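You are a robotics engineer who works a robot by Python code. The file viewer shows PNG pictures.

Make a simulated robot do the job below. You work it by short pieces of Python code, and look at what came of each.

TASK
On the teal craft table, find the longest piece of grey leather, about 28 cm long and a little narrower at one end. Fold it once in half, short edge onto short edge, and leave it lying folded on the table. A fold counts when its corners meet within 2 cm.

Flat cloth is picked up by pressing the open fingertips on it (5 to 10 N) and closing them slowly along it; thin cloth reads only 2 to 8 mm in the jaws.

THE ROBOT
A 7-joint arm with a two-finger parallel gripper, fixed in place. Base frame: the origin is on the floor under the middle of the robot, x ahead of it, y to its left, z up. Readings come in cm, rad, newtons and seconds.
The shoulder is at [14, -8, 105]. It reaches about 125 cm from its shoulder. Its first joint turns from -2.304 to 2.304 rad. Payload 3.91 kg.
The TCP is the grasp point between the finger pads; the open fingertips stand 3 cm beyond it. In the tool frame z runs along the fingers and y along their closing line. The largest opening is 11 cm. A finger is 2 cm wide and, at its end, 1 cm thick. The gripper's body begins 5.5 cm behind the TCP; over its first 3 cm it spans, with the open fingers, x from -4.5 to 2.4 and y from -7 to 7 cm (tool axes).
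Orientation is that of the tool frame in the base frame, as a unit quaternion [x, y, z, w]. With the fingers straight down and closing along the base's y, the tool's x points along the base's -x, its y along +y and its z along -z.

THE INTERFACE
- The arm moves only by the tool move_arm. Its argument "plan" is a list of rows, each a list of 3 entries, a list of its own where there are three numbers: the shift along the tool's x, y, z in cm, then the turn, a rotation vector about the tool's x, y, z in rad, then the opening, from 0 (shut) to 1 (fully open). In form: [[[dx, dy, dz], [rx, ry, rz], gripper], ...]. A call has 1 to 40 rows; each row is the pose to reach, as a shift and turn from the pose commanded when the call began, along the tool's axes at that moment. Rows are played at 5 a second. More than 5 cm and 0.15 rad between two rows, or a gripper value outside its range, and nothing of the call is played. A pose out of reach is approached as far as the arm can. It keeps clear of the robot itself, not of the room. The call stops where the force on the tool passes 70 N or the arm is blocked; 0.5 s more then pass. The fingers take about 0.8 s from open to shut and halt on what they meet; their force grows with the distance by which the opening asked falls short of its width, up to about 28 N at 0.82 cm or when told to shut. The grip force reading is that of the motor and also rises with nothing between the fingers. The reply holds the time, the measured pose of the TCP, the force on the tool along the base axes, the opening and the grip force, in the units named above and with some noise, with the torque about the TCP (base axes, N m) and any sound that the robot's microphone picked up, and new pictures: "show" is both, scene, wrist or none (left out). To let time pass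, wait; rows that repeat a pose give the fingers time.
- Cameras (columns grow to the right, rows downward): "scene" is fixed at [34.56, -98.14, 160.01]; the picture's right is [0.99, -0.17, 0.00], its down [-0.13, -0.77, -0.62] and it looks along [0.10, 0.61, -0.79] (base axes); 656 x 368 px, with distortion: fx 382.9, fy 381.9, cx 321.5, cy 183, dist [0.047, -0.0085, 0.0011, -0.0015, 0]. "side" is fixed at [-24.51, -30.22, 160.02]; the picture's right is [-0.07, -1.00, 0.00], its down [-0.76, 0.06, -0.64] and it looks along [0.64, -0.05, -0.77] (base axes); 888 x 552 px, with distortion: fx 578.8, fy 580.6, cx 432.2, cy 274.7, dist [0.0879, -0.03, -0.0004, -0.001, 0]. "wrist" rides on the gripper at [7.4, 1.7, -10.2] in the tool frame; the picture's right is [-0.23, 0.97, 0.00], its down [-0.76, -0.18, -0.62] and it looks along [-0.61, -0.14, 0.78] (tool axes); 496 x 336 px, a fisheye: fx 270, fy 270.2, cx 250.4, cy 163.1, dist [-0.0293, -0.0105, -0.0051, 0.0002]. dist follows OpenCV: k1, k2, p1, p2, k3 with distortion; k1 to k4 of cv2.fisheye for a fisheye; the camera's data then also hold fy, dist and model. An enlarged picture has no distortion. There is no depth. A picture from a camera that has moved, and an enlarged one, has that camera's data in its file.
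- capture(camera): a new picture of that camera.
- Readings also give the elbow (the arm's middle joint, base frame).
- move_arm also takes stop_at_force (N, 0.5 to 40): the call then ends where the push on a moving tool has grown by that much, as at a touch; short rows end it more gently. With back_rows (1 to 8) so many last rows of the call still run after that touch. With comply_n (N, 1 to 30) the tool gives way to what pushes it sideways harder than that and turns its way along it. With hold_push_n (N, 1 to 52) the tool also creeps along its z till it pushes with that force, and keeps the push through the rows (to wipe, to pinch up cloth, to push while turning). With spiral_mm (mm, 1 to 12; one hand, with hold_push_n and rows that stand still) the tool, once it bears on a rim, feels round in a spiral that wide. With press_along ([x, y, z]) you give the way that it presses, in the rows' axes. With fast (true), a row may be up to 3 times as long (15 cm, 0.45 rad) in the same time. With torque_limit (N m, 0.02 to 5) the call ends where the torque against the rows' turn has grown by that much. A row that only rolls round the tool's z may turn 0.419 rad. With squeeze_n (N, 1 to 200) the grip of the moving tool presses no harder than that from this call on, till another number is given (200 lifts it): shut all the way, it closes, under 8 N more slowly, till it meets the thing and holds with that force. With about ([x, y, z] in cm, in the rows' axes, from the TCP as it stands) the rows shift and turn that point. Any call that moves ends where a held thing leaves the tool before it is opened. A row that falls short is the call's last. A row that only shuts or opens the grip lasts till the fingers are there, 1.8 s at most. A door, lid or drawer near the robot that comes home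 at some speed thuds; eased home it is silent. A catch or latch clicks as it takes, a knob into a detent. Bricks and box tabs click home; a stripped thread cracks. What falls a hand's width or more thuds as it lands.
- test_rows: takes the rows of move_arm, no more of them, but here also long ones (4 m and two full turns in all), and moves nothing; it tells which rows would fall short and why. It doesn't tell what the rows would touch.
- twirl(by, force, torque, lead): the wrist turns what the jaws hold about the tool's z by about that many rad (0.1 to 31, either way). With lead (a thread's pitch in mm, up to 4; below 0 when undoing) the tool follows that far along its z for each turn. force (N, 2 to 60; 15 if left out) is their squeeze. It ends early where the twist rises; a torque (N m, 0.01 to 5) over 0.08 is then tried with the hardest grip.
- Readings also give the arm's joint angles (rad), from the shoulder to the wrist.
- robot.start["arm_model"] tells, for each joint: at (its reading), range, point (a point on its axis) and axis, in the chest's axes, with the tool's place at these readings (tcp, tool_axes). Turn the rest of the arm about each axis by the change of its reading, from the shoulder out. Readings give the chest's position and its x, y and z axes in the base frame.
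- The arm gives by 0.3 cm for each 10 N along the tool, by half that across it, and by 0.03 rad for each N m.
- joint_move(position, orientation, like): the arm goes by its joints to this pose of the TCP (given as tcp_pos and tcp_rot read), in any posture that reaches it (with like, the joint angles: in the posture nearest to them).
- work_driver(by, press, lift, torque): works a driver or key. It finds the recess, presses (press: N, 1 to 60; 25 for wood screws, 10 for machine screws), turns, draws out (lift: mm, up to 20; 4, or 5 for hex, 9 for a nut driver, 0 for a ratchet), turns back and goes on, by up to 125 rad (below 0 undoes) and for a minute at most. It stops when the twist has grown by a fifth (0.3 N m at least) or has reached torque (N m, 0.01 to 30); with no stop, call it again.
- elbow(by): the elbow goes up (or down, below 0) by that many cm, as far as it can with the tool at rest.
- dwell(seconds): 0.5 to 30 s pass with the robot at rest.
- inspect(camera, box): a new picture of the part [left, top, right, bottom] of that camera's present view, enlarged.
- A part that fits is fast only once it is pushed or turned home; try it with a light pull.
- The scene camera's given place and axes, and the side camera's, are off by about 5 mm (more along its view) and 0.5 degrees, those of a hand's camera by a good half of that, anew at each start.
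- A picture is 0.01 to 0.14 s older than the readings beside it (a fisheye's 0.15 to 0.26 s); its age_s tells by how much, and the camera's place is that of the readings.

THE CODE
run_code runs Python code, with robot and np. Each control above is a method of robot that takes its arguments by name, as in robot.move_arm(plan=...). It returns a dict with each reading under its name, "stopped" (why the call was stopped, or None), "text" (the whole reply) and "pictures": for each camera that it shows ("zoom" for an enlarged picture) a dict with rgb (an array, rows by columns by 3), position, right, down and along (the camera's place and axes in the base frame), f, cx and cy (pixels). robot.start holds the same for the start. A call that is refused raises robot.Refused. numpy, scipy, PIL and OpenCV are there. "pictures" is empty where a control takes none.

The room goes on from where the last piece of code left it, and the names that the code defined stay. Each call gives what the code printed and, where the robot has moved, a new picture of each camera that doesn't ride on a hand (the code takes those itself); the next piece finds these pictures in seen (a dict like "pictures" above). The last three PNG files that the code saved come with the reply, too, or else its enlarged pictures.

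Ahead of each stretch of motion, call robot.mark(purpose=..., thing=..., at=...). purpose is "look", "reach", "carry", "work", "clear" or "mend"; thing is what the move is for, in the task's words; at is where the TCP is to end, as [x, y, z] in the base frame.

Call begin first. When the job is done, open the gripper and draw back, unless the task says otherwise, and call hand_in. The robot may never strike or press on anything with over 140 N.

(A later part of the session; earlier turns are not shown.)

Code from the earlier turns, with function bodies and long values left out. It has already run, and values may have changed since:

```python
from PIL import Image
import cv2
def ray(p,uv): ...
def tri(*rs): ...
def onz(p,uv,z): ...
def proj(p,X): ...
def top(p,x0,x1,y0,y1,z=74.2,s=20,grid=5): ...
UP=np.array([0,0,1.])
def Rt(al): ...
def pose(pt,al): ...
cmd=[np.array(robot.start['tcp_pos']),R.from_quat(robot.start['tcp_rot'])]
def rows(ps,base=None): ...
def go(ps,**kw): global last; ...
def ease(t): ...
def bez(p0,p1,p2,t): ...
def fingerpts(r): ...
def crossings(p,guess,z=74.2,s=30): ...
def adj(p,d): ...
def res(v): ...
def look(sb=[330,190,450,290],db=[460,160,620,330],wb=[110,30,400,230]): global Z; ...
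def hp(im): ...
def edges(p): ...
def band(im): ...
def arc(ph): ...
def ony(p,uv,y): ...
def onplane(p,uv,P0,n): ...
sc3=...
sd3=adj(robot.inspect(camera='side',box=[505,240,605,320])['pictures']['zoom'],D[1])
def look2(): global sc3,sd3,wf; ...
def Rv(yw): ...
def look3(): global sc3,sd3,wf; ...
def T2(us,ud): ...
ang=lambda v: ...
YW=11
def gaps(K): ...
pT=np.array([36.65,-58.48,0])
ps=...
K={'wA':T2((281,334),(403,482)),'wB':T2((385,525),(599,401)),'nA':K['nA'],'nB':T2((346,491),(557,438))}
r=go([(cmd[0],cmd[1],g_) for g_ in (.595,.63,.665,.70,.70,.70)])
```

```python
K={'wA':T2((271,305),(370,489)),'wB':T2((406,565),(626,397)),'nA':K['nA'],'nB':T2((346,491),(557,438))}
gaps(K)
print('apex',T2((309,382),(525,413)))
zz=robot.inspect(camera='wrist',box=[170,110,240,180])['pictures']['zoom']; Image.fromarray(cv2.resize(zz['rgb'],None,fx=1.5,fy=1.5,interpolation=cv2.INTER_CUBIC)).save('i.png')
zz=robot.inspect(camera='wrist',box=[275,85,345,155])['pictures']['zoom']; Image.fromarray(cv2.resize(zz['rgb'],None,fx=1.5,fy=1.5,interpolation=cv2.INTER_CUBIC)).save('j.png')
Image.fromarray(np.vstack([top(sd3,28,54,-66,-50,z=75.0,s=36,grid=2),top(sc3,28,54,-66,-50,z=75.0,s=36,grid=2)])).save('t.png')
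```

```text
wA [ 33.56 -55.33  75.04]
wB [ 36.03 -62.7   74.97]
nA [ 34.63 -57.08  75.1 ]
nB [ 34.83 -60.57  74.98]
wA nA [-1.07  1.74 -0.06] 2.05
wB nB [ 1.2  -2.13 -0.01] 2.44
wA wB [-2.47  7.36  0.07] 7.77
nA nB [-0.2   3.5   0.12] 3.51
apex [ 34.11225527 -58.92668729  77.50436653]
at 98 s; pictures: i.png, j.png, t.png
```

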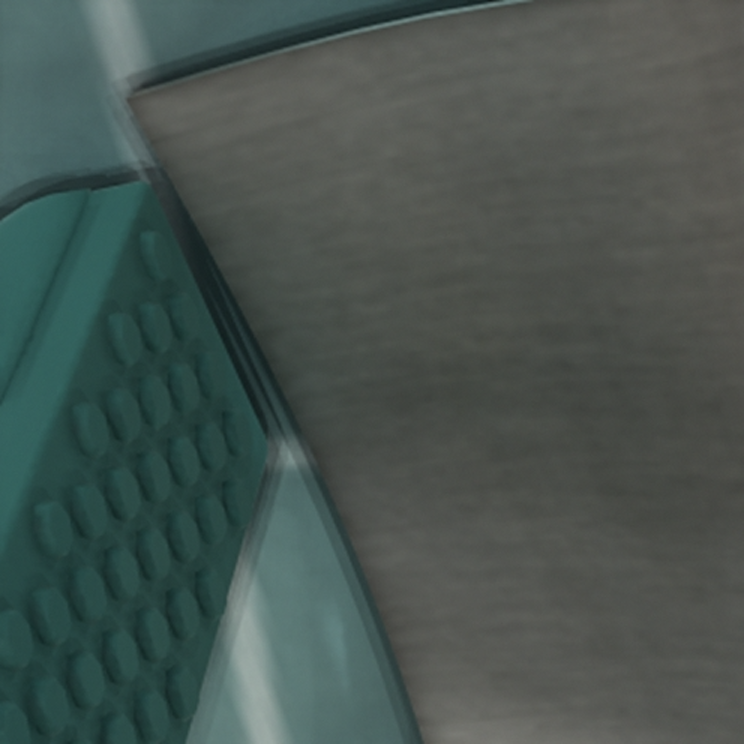

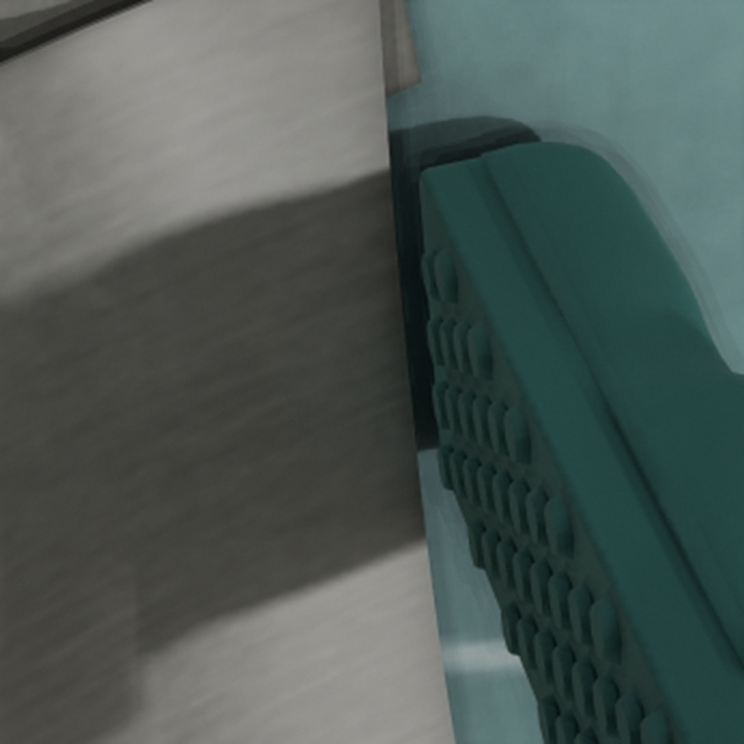

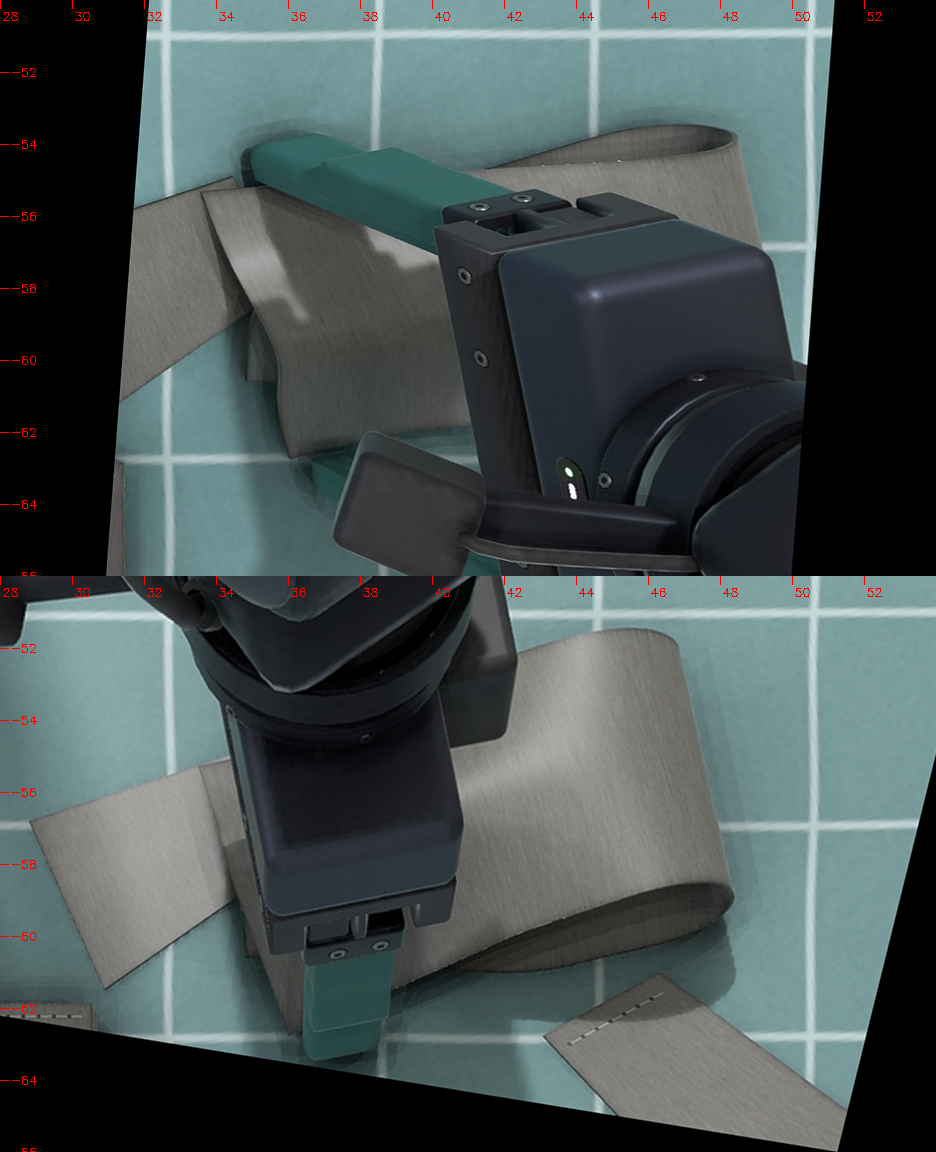

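```python
p0=cmd[0].copy(); pE=np.array([36.55,-57.0,0])
ps=[]
for t,z,g_ in ((.03,78.06,.665),(.15,78.06,.63),(.33,78.1,.63),(.53,78.18,.63),(.73,78.26,.63),(.9,78.3,.63),(1,78.3,.63),(1,78.3,.63)):
    p=p0+(pE-p0)*t; p[2]=z; ps.append((p,Rv(11-6*t),g_))
robot.mark(purpose='mend',thing='wide end of the folded grey leather',at=ps[-1][0].tolist())
r=go(ps,stop_at_force=10)
look3()
```

```text
time_s: 99.7
tcp_pos: [36.41, -56.89, 78.39]
tcp_rot: [-0.044, 0.999, 0.0, 0.0]
contact_force: [-0.3, 0.2, -0.9]
ft_torque: [0.01, 0.01, 0.01]
gripper_width: 6.93
gripper_force: 0.0
joint angles: [1.204, 0.642, 0.073, 2.225, -0.157, 0.279, -1.08]
elbow: [27.17, -41.33, 145.66]
joints allow a turn about the tool's z of: [5.411, -2.793]
chest position: [13.97, 0.0, 104.92]
chest axes: [[1.0, 0.0, 0.0], [0.0, 1.0, 0.0001], [0.0, -0.0001, 1.0]]
stops so far: 1, the hardest at 113 N
at 100 s; pictures: scene, side, g.png, h.png, i.png
```

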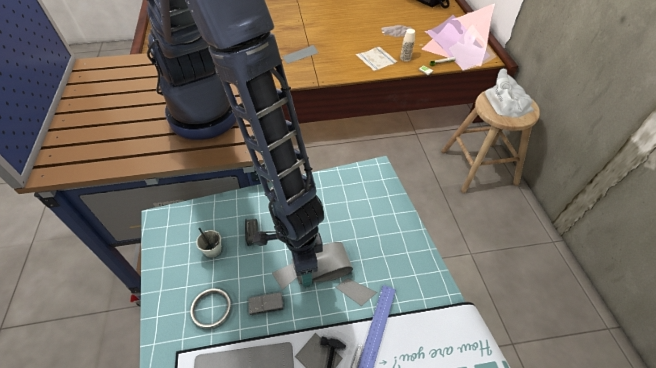

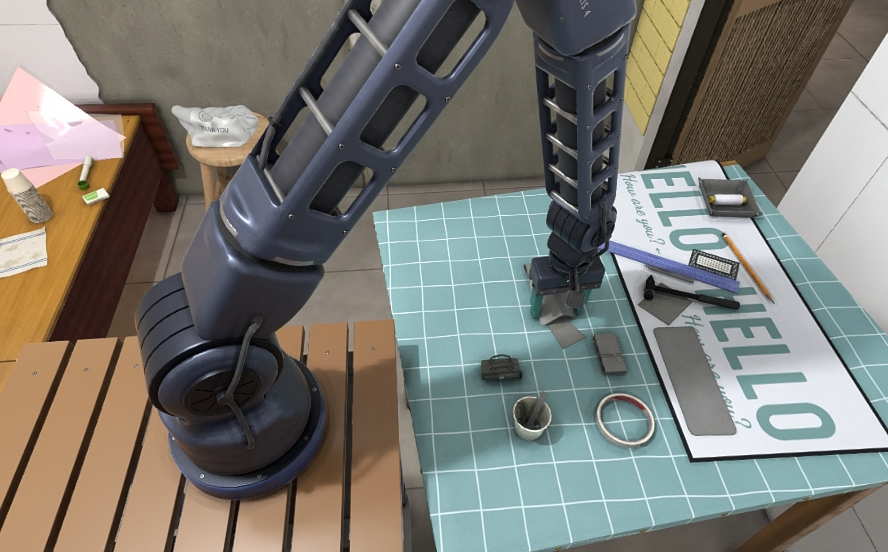

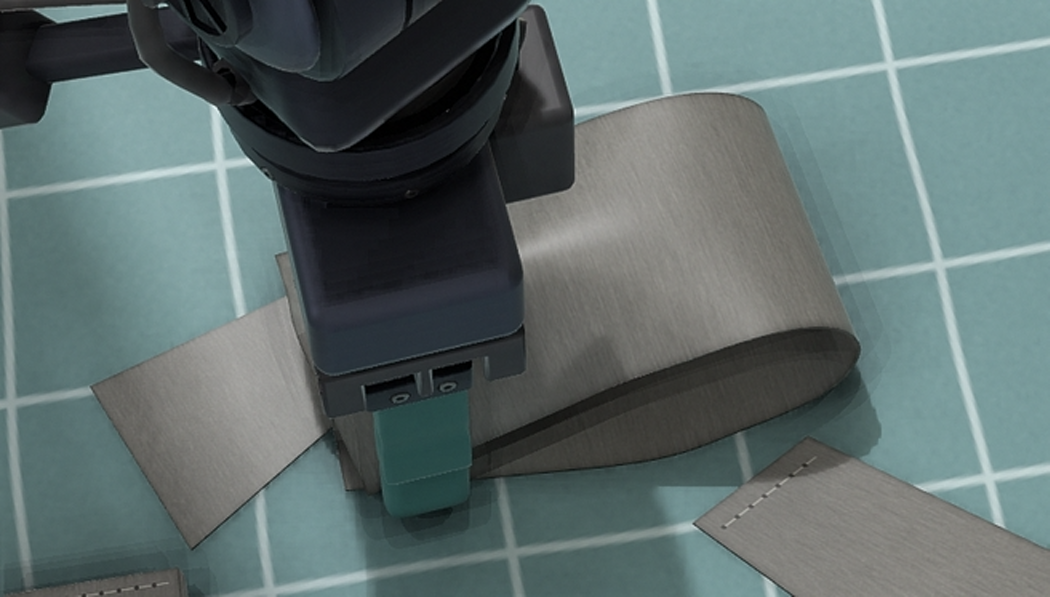

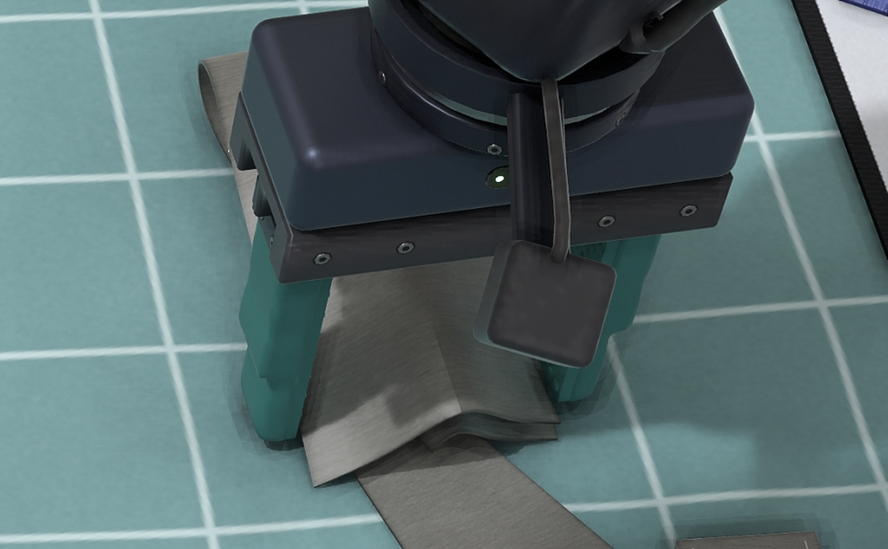

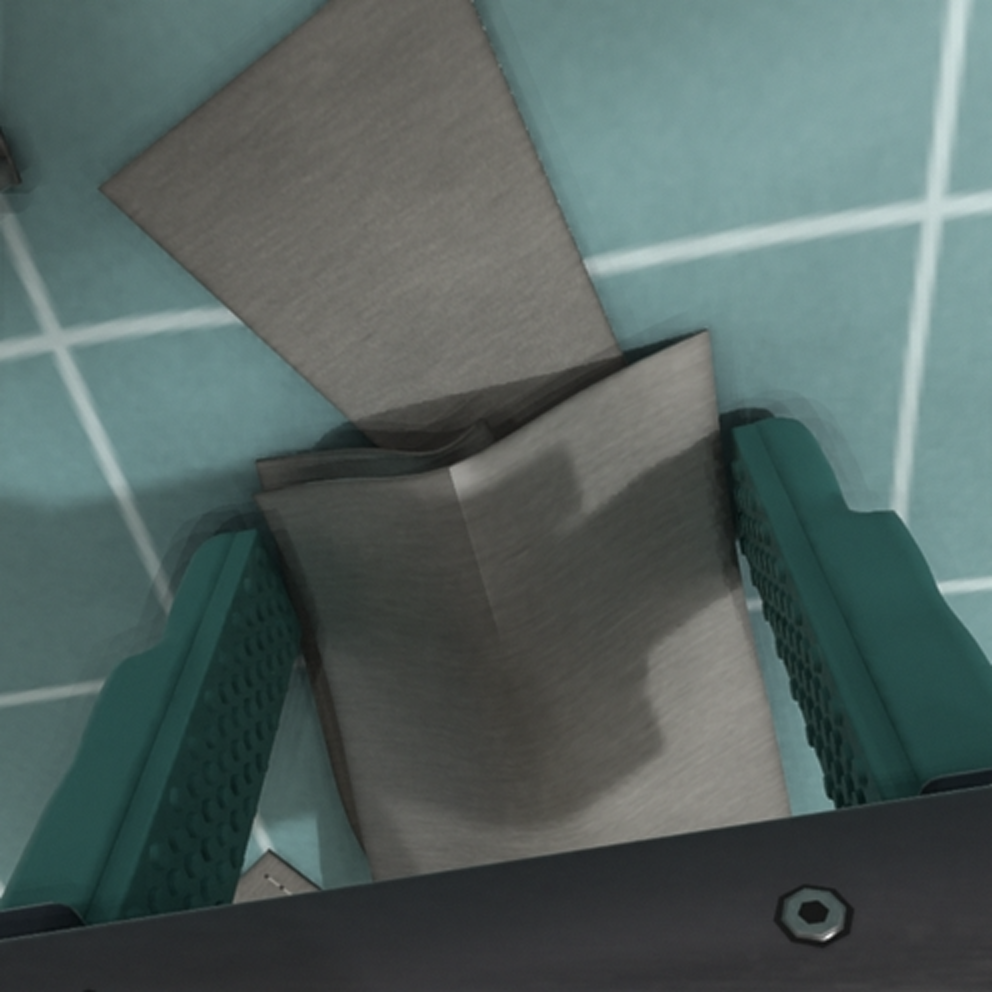

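```python
K={'wA':T2((275,255),(314,487)),'wB':T2((366,495),(559,423)),'nA':K['nA'],'nB':T2((346,491),(557,438))}
gaps(K)
robot.mark(purpose='clear',thing='wide end of the folded grey leather',at=cmd[0].tolist())
r=go([(cmd[0],cmd[1],g_) for g_ in (.67,.71,.76,.82,.9,.9)])
look3()
```

```text
wA [ 33.8  -53.92  74.95]
wB [ 35.31 -60.75  74.97]
nA [ 34.63 -57.08  75.1 ]
nB [ 34.83 -60.57  74.98]
wA nA [-0.83  3.16 -0.15] 3.27
wB nB [ 0.48 -0.17 -0.01] 0.51
wA wB [-1.51  6.83 -0.02] 6.99
nA nB [-0.2   3.5   0.12] 3.51
time_s: 106.5
tcp_pos: [36.42, -56.92, 78.4]
tcp_rot: [-0.044, 0.999, 0.0, 0.0]
contact_force: [0.1, 0.0, 0.2]
mean force: [0.0, -0.06, 0.03]
ft_torque: [0.01, 0.01, -0.01]
gripper_width: 9.91
gripper_force: 0.0
joint angles: [1.204, 0.642, 0.073, 2.224, -0.157, 0.281, -1.08]
elbow: [27.17, -41.33, 145.66]
joints allow a turn about the tool's z of: [5.411, -2.793]
chest position: [13.97, 0.0, 104.92]
chest axes: [[1.0, 0.0, 0.0], [0.0, 1.0, 0.0001], [0.0, -0.0001, 1.0]]
stops so far: 1, the hardest at 113 N
at 107 s; pictures: scene, side, g.png, h.png, i.png
```

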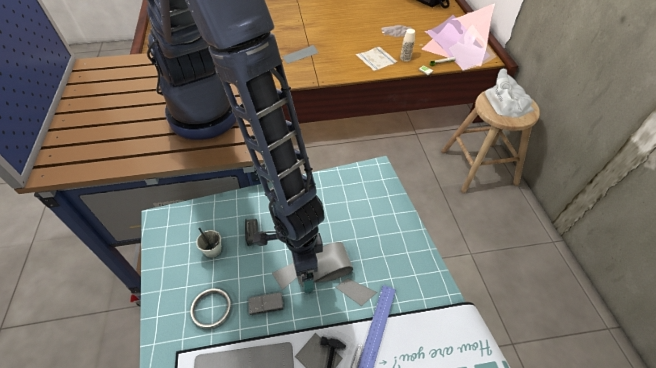

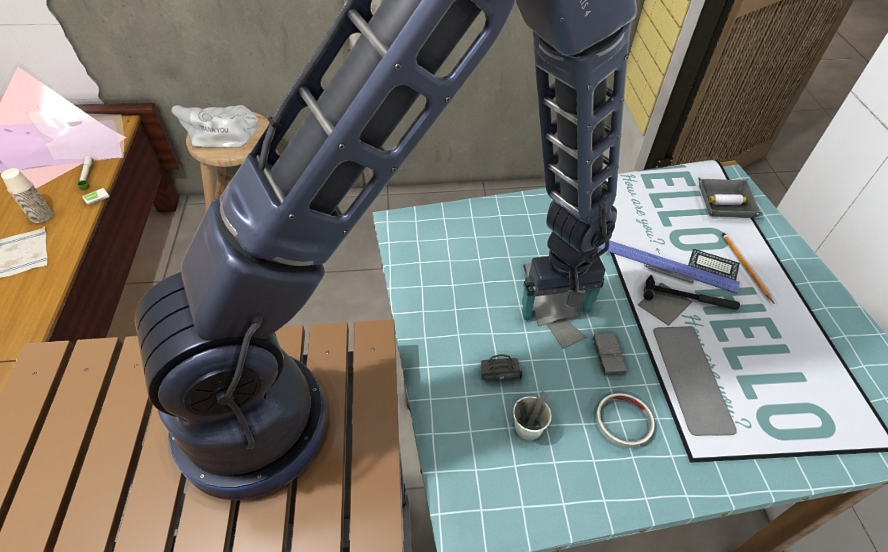

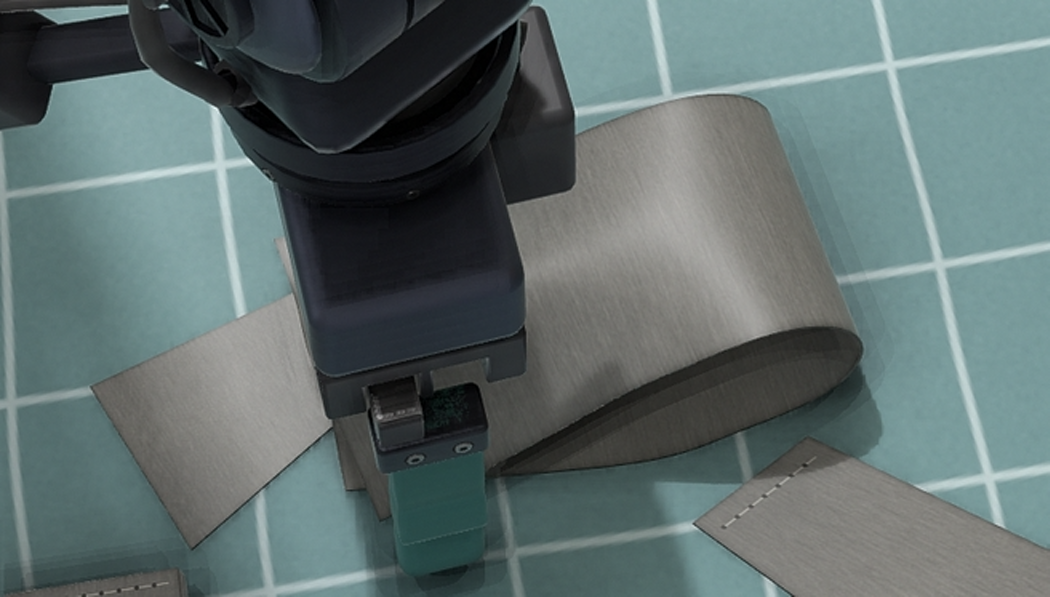

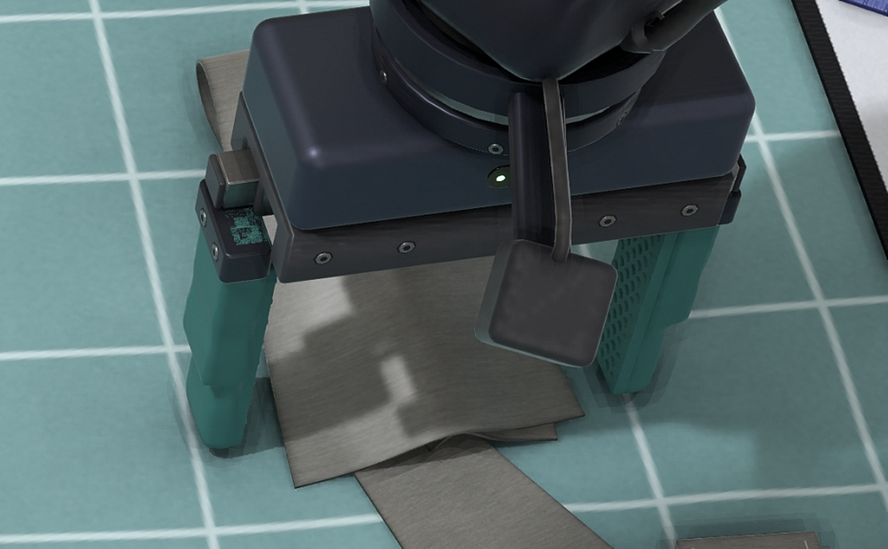

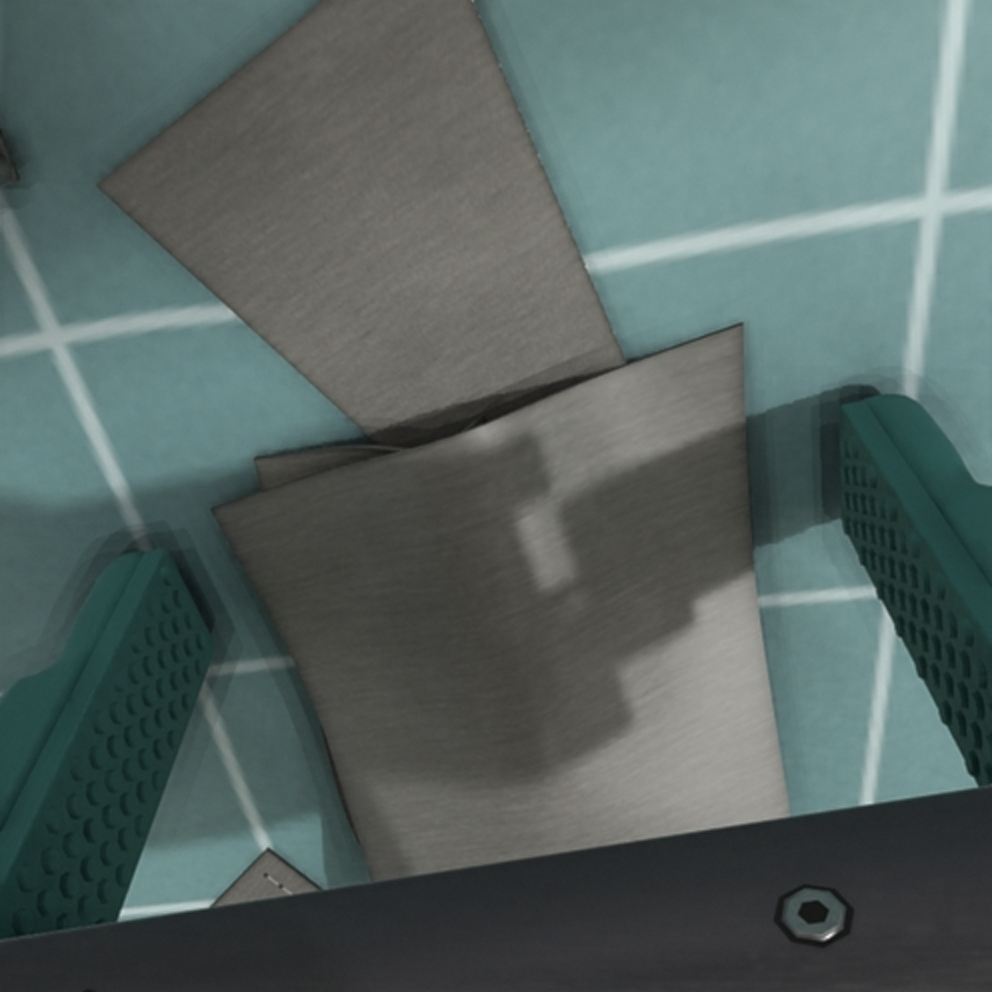

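```python
K={'wA':T2((275,239),(294,488)),'wB':T2((381,520),(585,415)),'nA':K['nA'],'nB':T2((346,491),(557,438))}
gaps(K); print((K['wA']+K['wB'])/2,(K['nA']+K['nB'])/2)
```

```text
wA [ 33.86 -53.42  74.87]
wB [ 35.56 -61.47  74.96]
nA [ 34.63 -57.08  75.1 ]
nB [ 34.83 -60.57  74.98]
wA nA [-0.77  3.66 -0.23] 3.75
wB nB [ 0.73 -0.9  -0.02] 1.16
wA wB [-1.7   8.05 -0.09] 8.23
nA nB [-0.2   3.5   0.12] 3.51
[ 34.70965386 -57.44586242  74.91640524] [ 34.73155756 -58.82520961  75.04364488]
at 107 s; pictures: none, as the robot has not moved
```

```python
P0=cmd[0].copy(); Pe=np.array([48,-44,97.]); N=14
ps=[(bez(P0,np.array([36.5,-57,95.]),Pe,ease(k/N)),cmd[1],1.0) for k in range(1,N+1)]
robot.mark(purpose='clear',thing='folded grey leather',at=Pe.tolist())
r=go(ps)
print(robot.dwell(seconds=3)['time_s'])
look3()
Image.fromarray(np.vstack([top(sd3,28,54,-66,-50,z=75.0,s=36,grid=2),top(sc3,28,54,-66,-50,z=75.0,s=36,grid=2)])).save('t.png')
Image.fromarray(cv2.resize(sc3['rgb'],None,fx=1.6,fy=1.6,interpolation=cv2.INTER_CUBIC)).save('g.png'); Image.fromarray(sd3['rgb']).save('h.png')
```

```text
time_s: 109.7
tcp_pos: [47.82, -43.9, 97.21]
tcp_rot: [-0.044, 0.999, 0.0, 0.0]
contact_force: [-0.8, 0.8, 0.4]
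ft_torque: [-0.01, 0.02, 0.03]
gripper_width: 11.01
gripper_force: 0.0
joint angles: [0.988, 0.251, 0.19, 2.295, -0.084, 0.602, -0.82]
elbow: [24.46, -22.12, 156.21]
joints allow a turn about the tool's z of: [5.061, -3.142]
chest position: [13.97, 0.0, 104.92]
chest axes: [[1.0, 0.0, 0.0], [0.0, 1.0, 0.0001], [0.0, -0.0001, 1.0]]
stops so far: 1, the hardest at 113 N
112.7
at 113 s; pictures: scene, side, t.png, g.png, h.png
```

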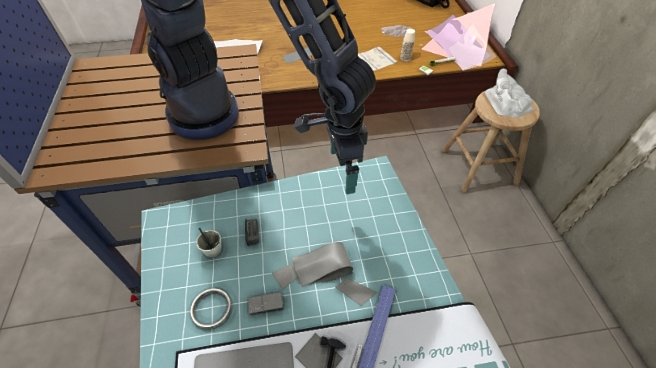

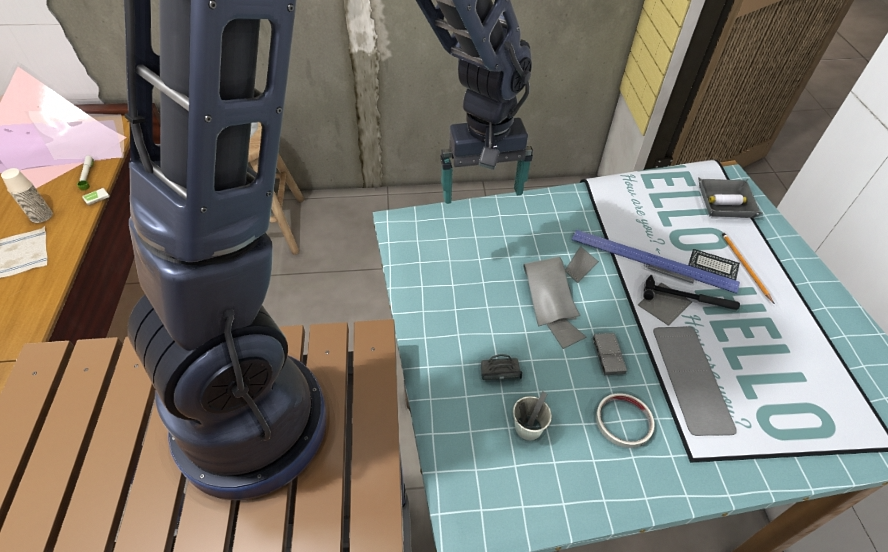

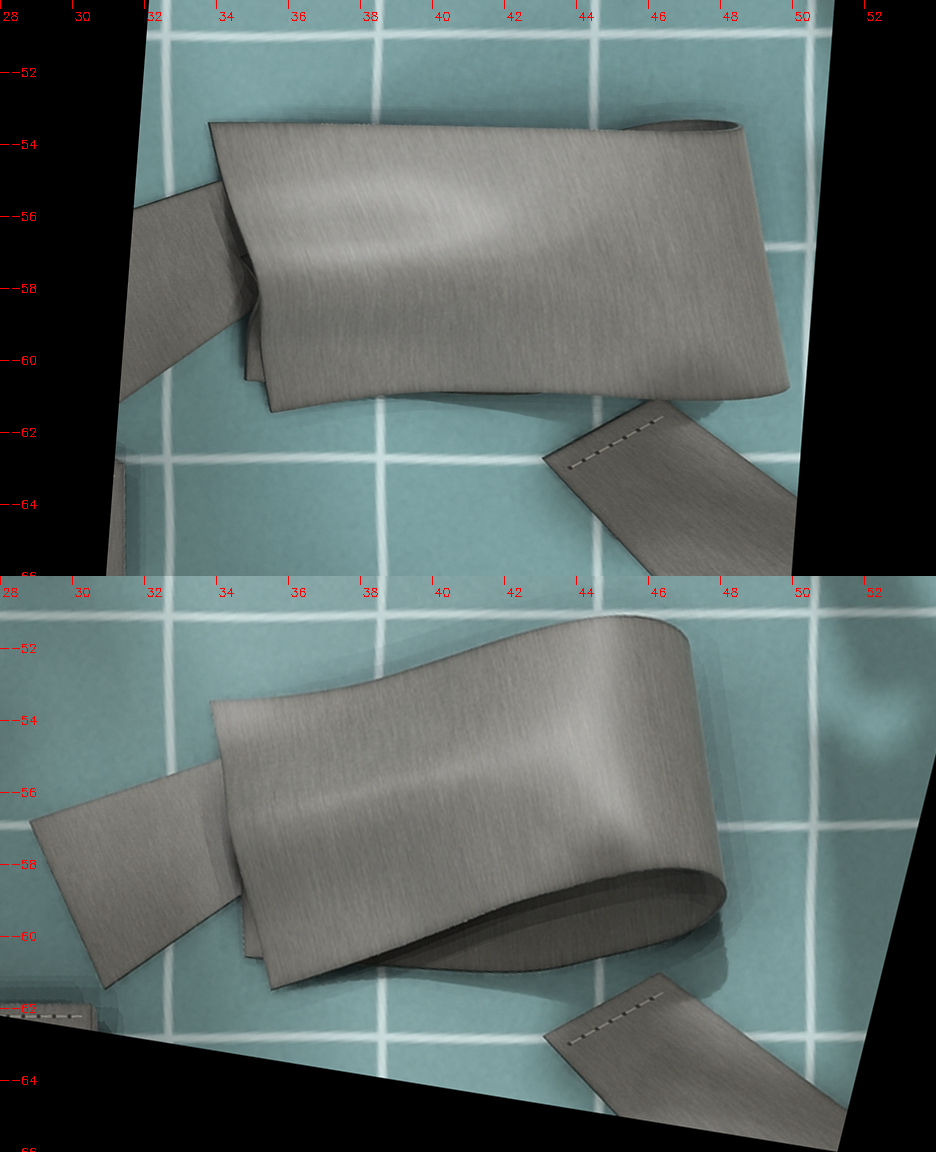

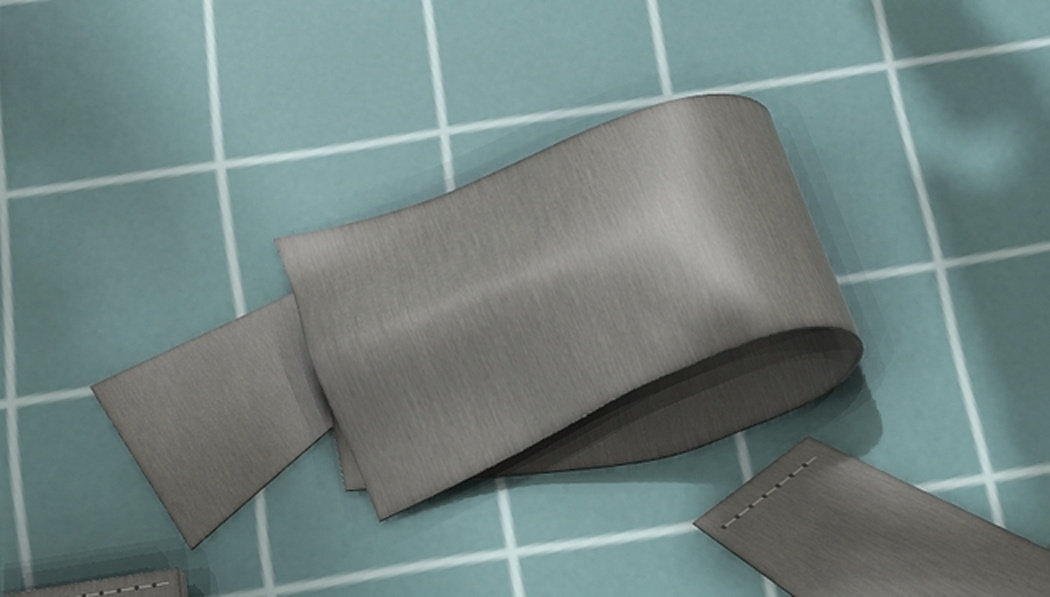

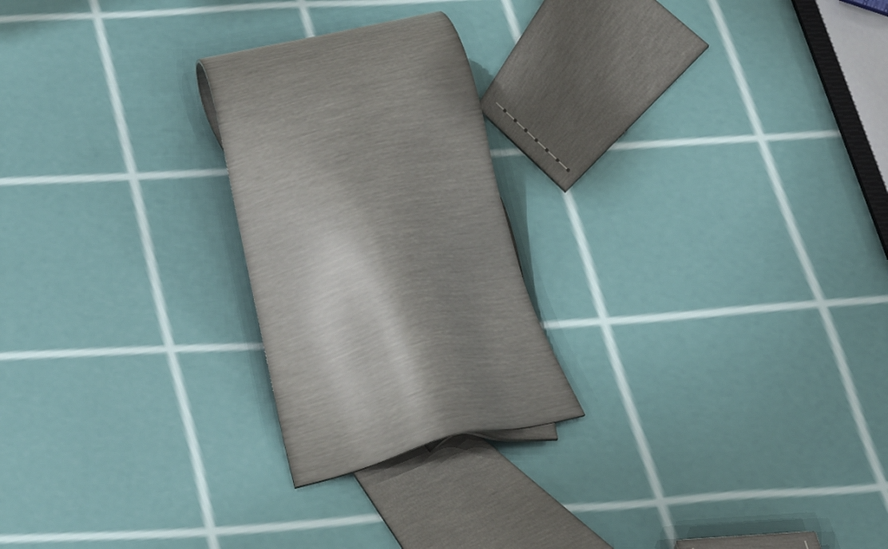

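Request:
hand_in()

```text
Handed in.
```

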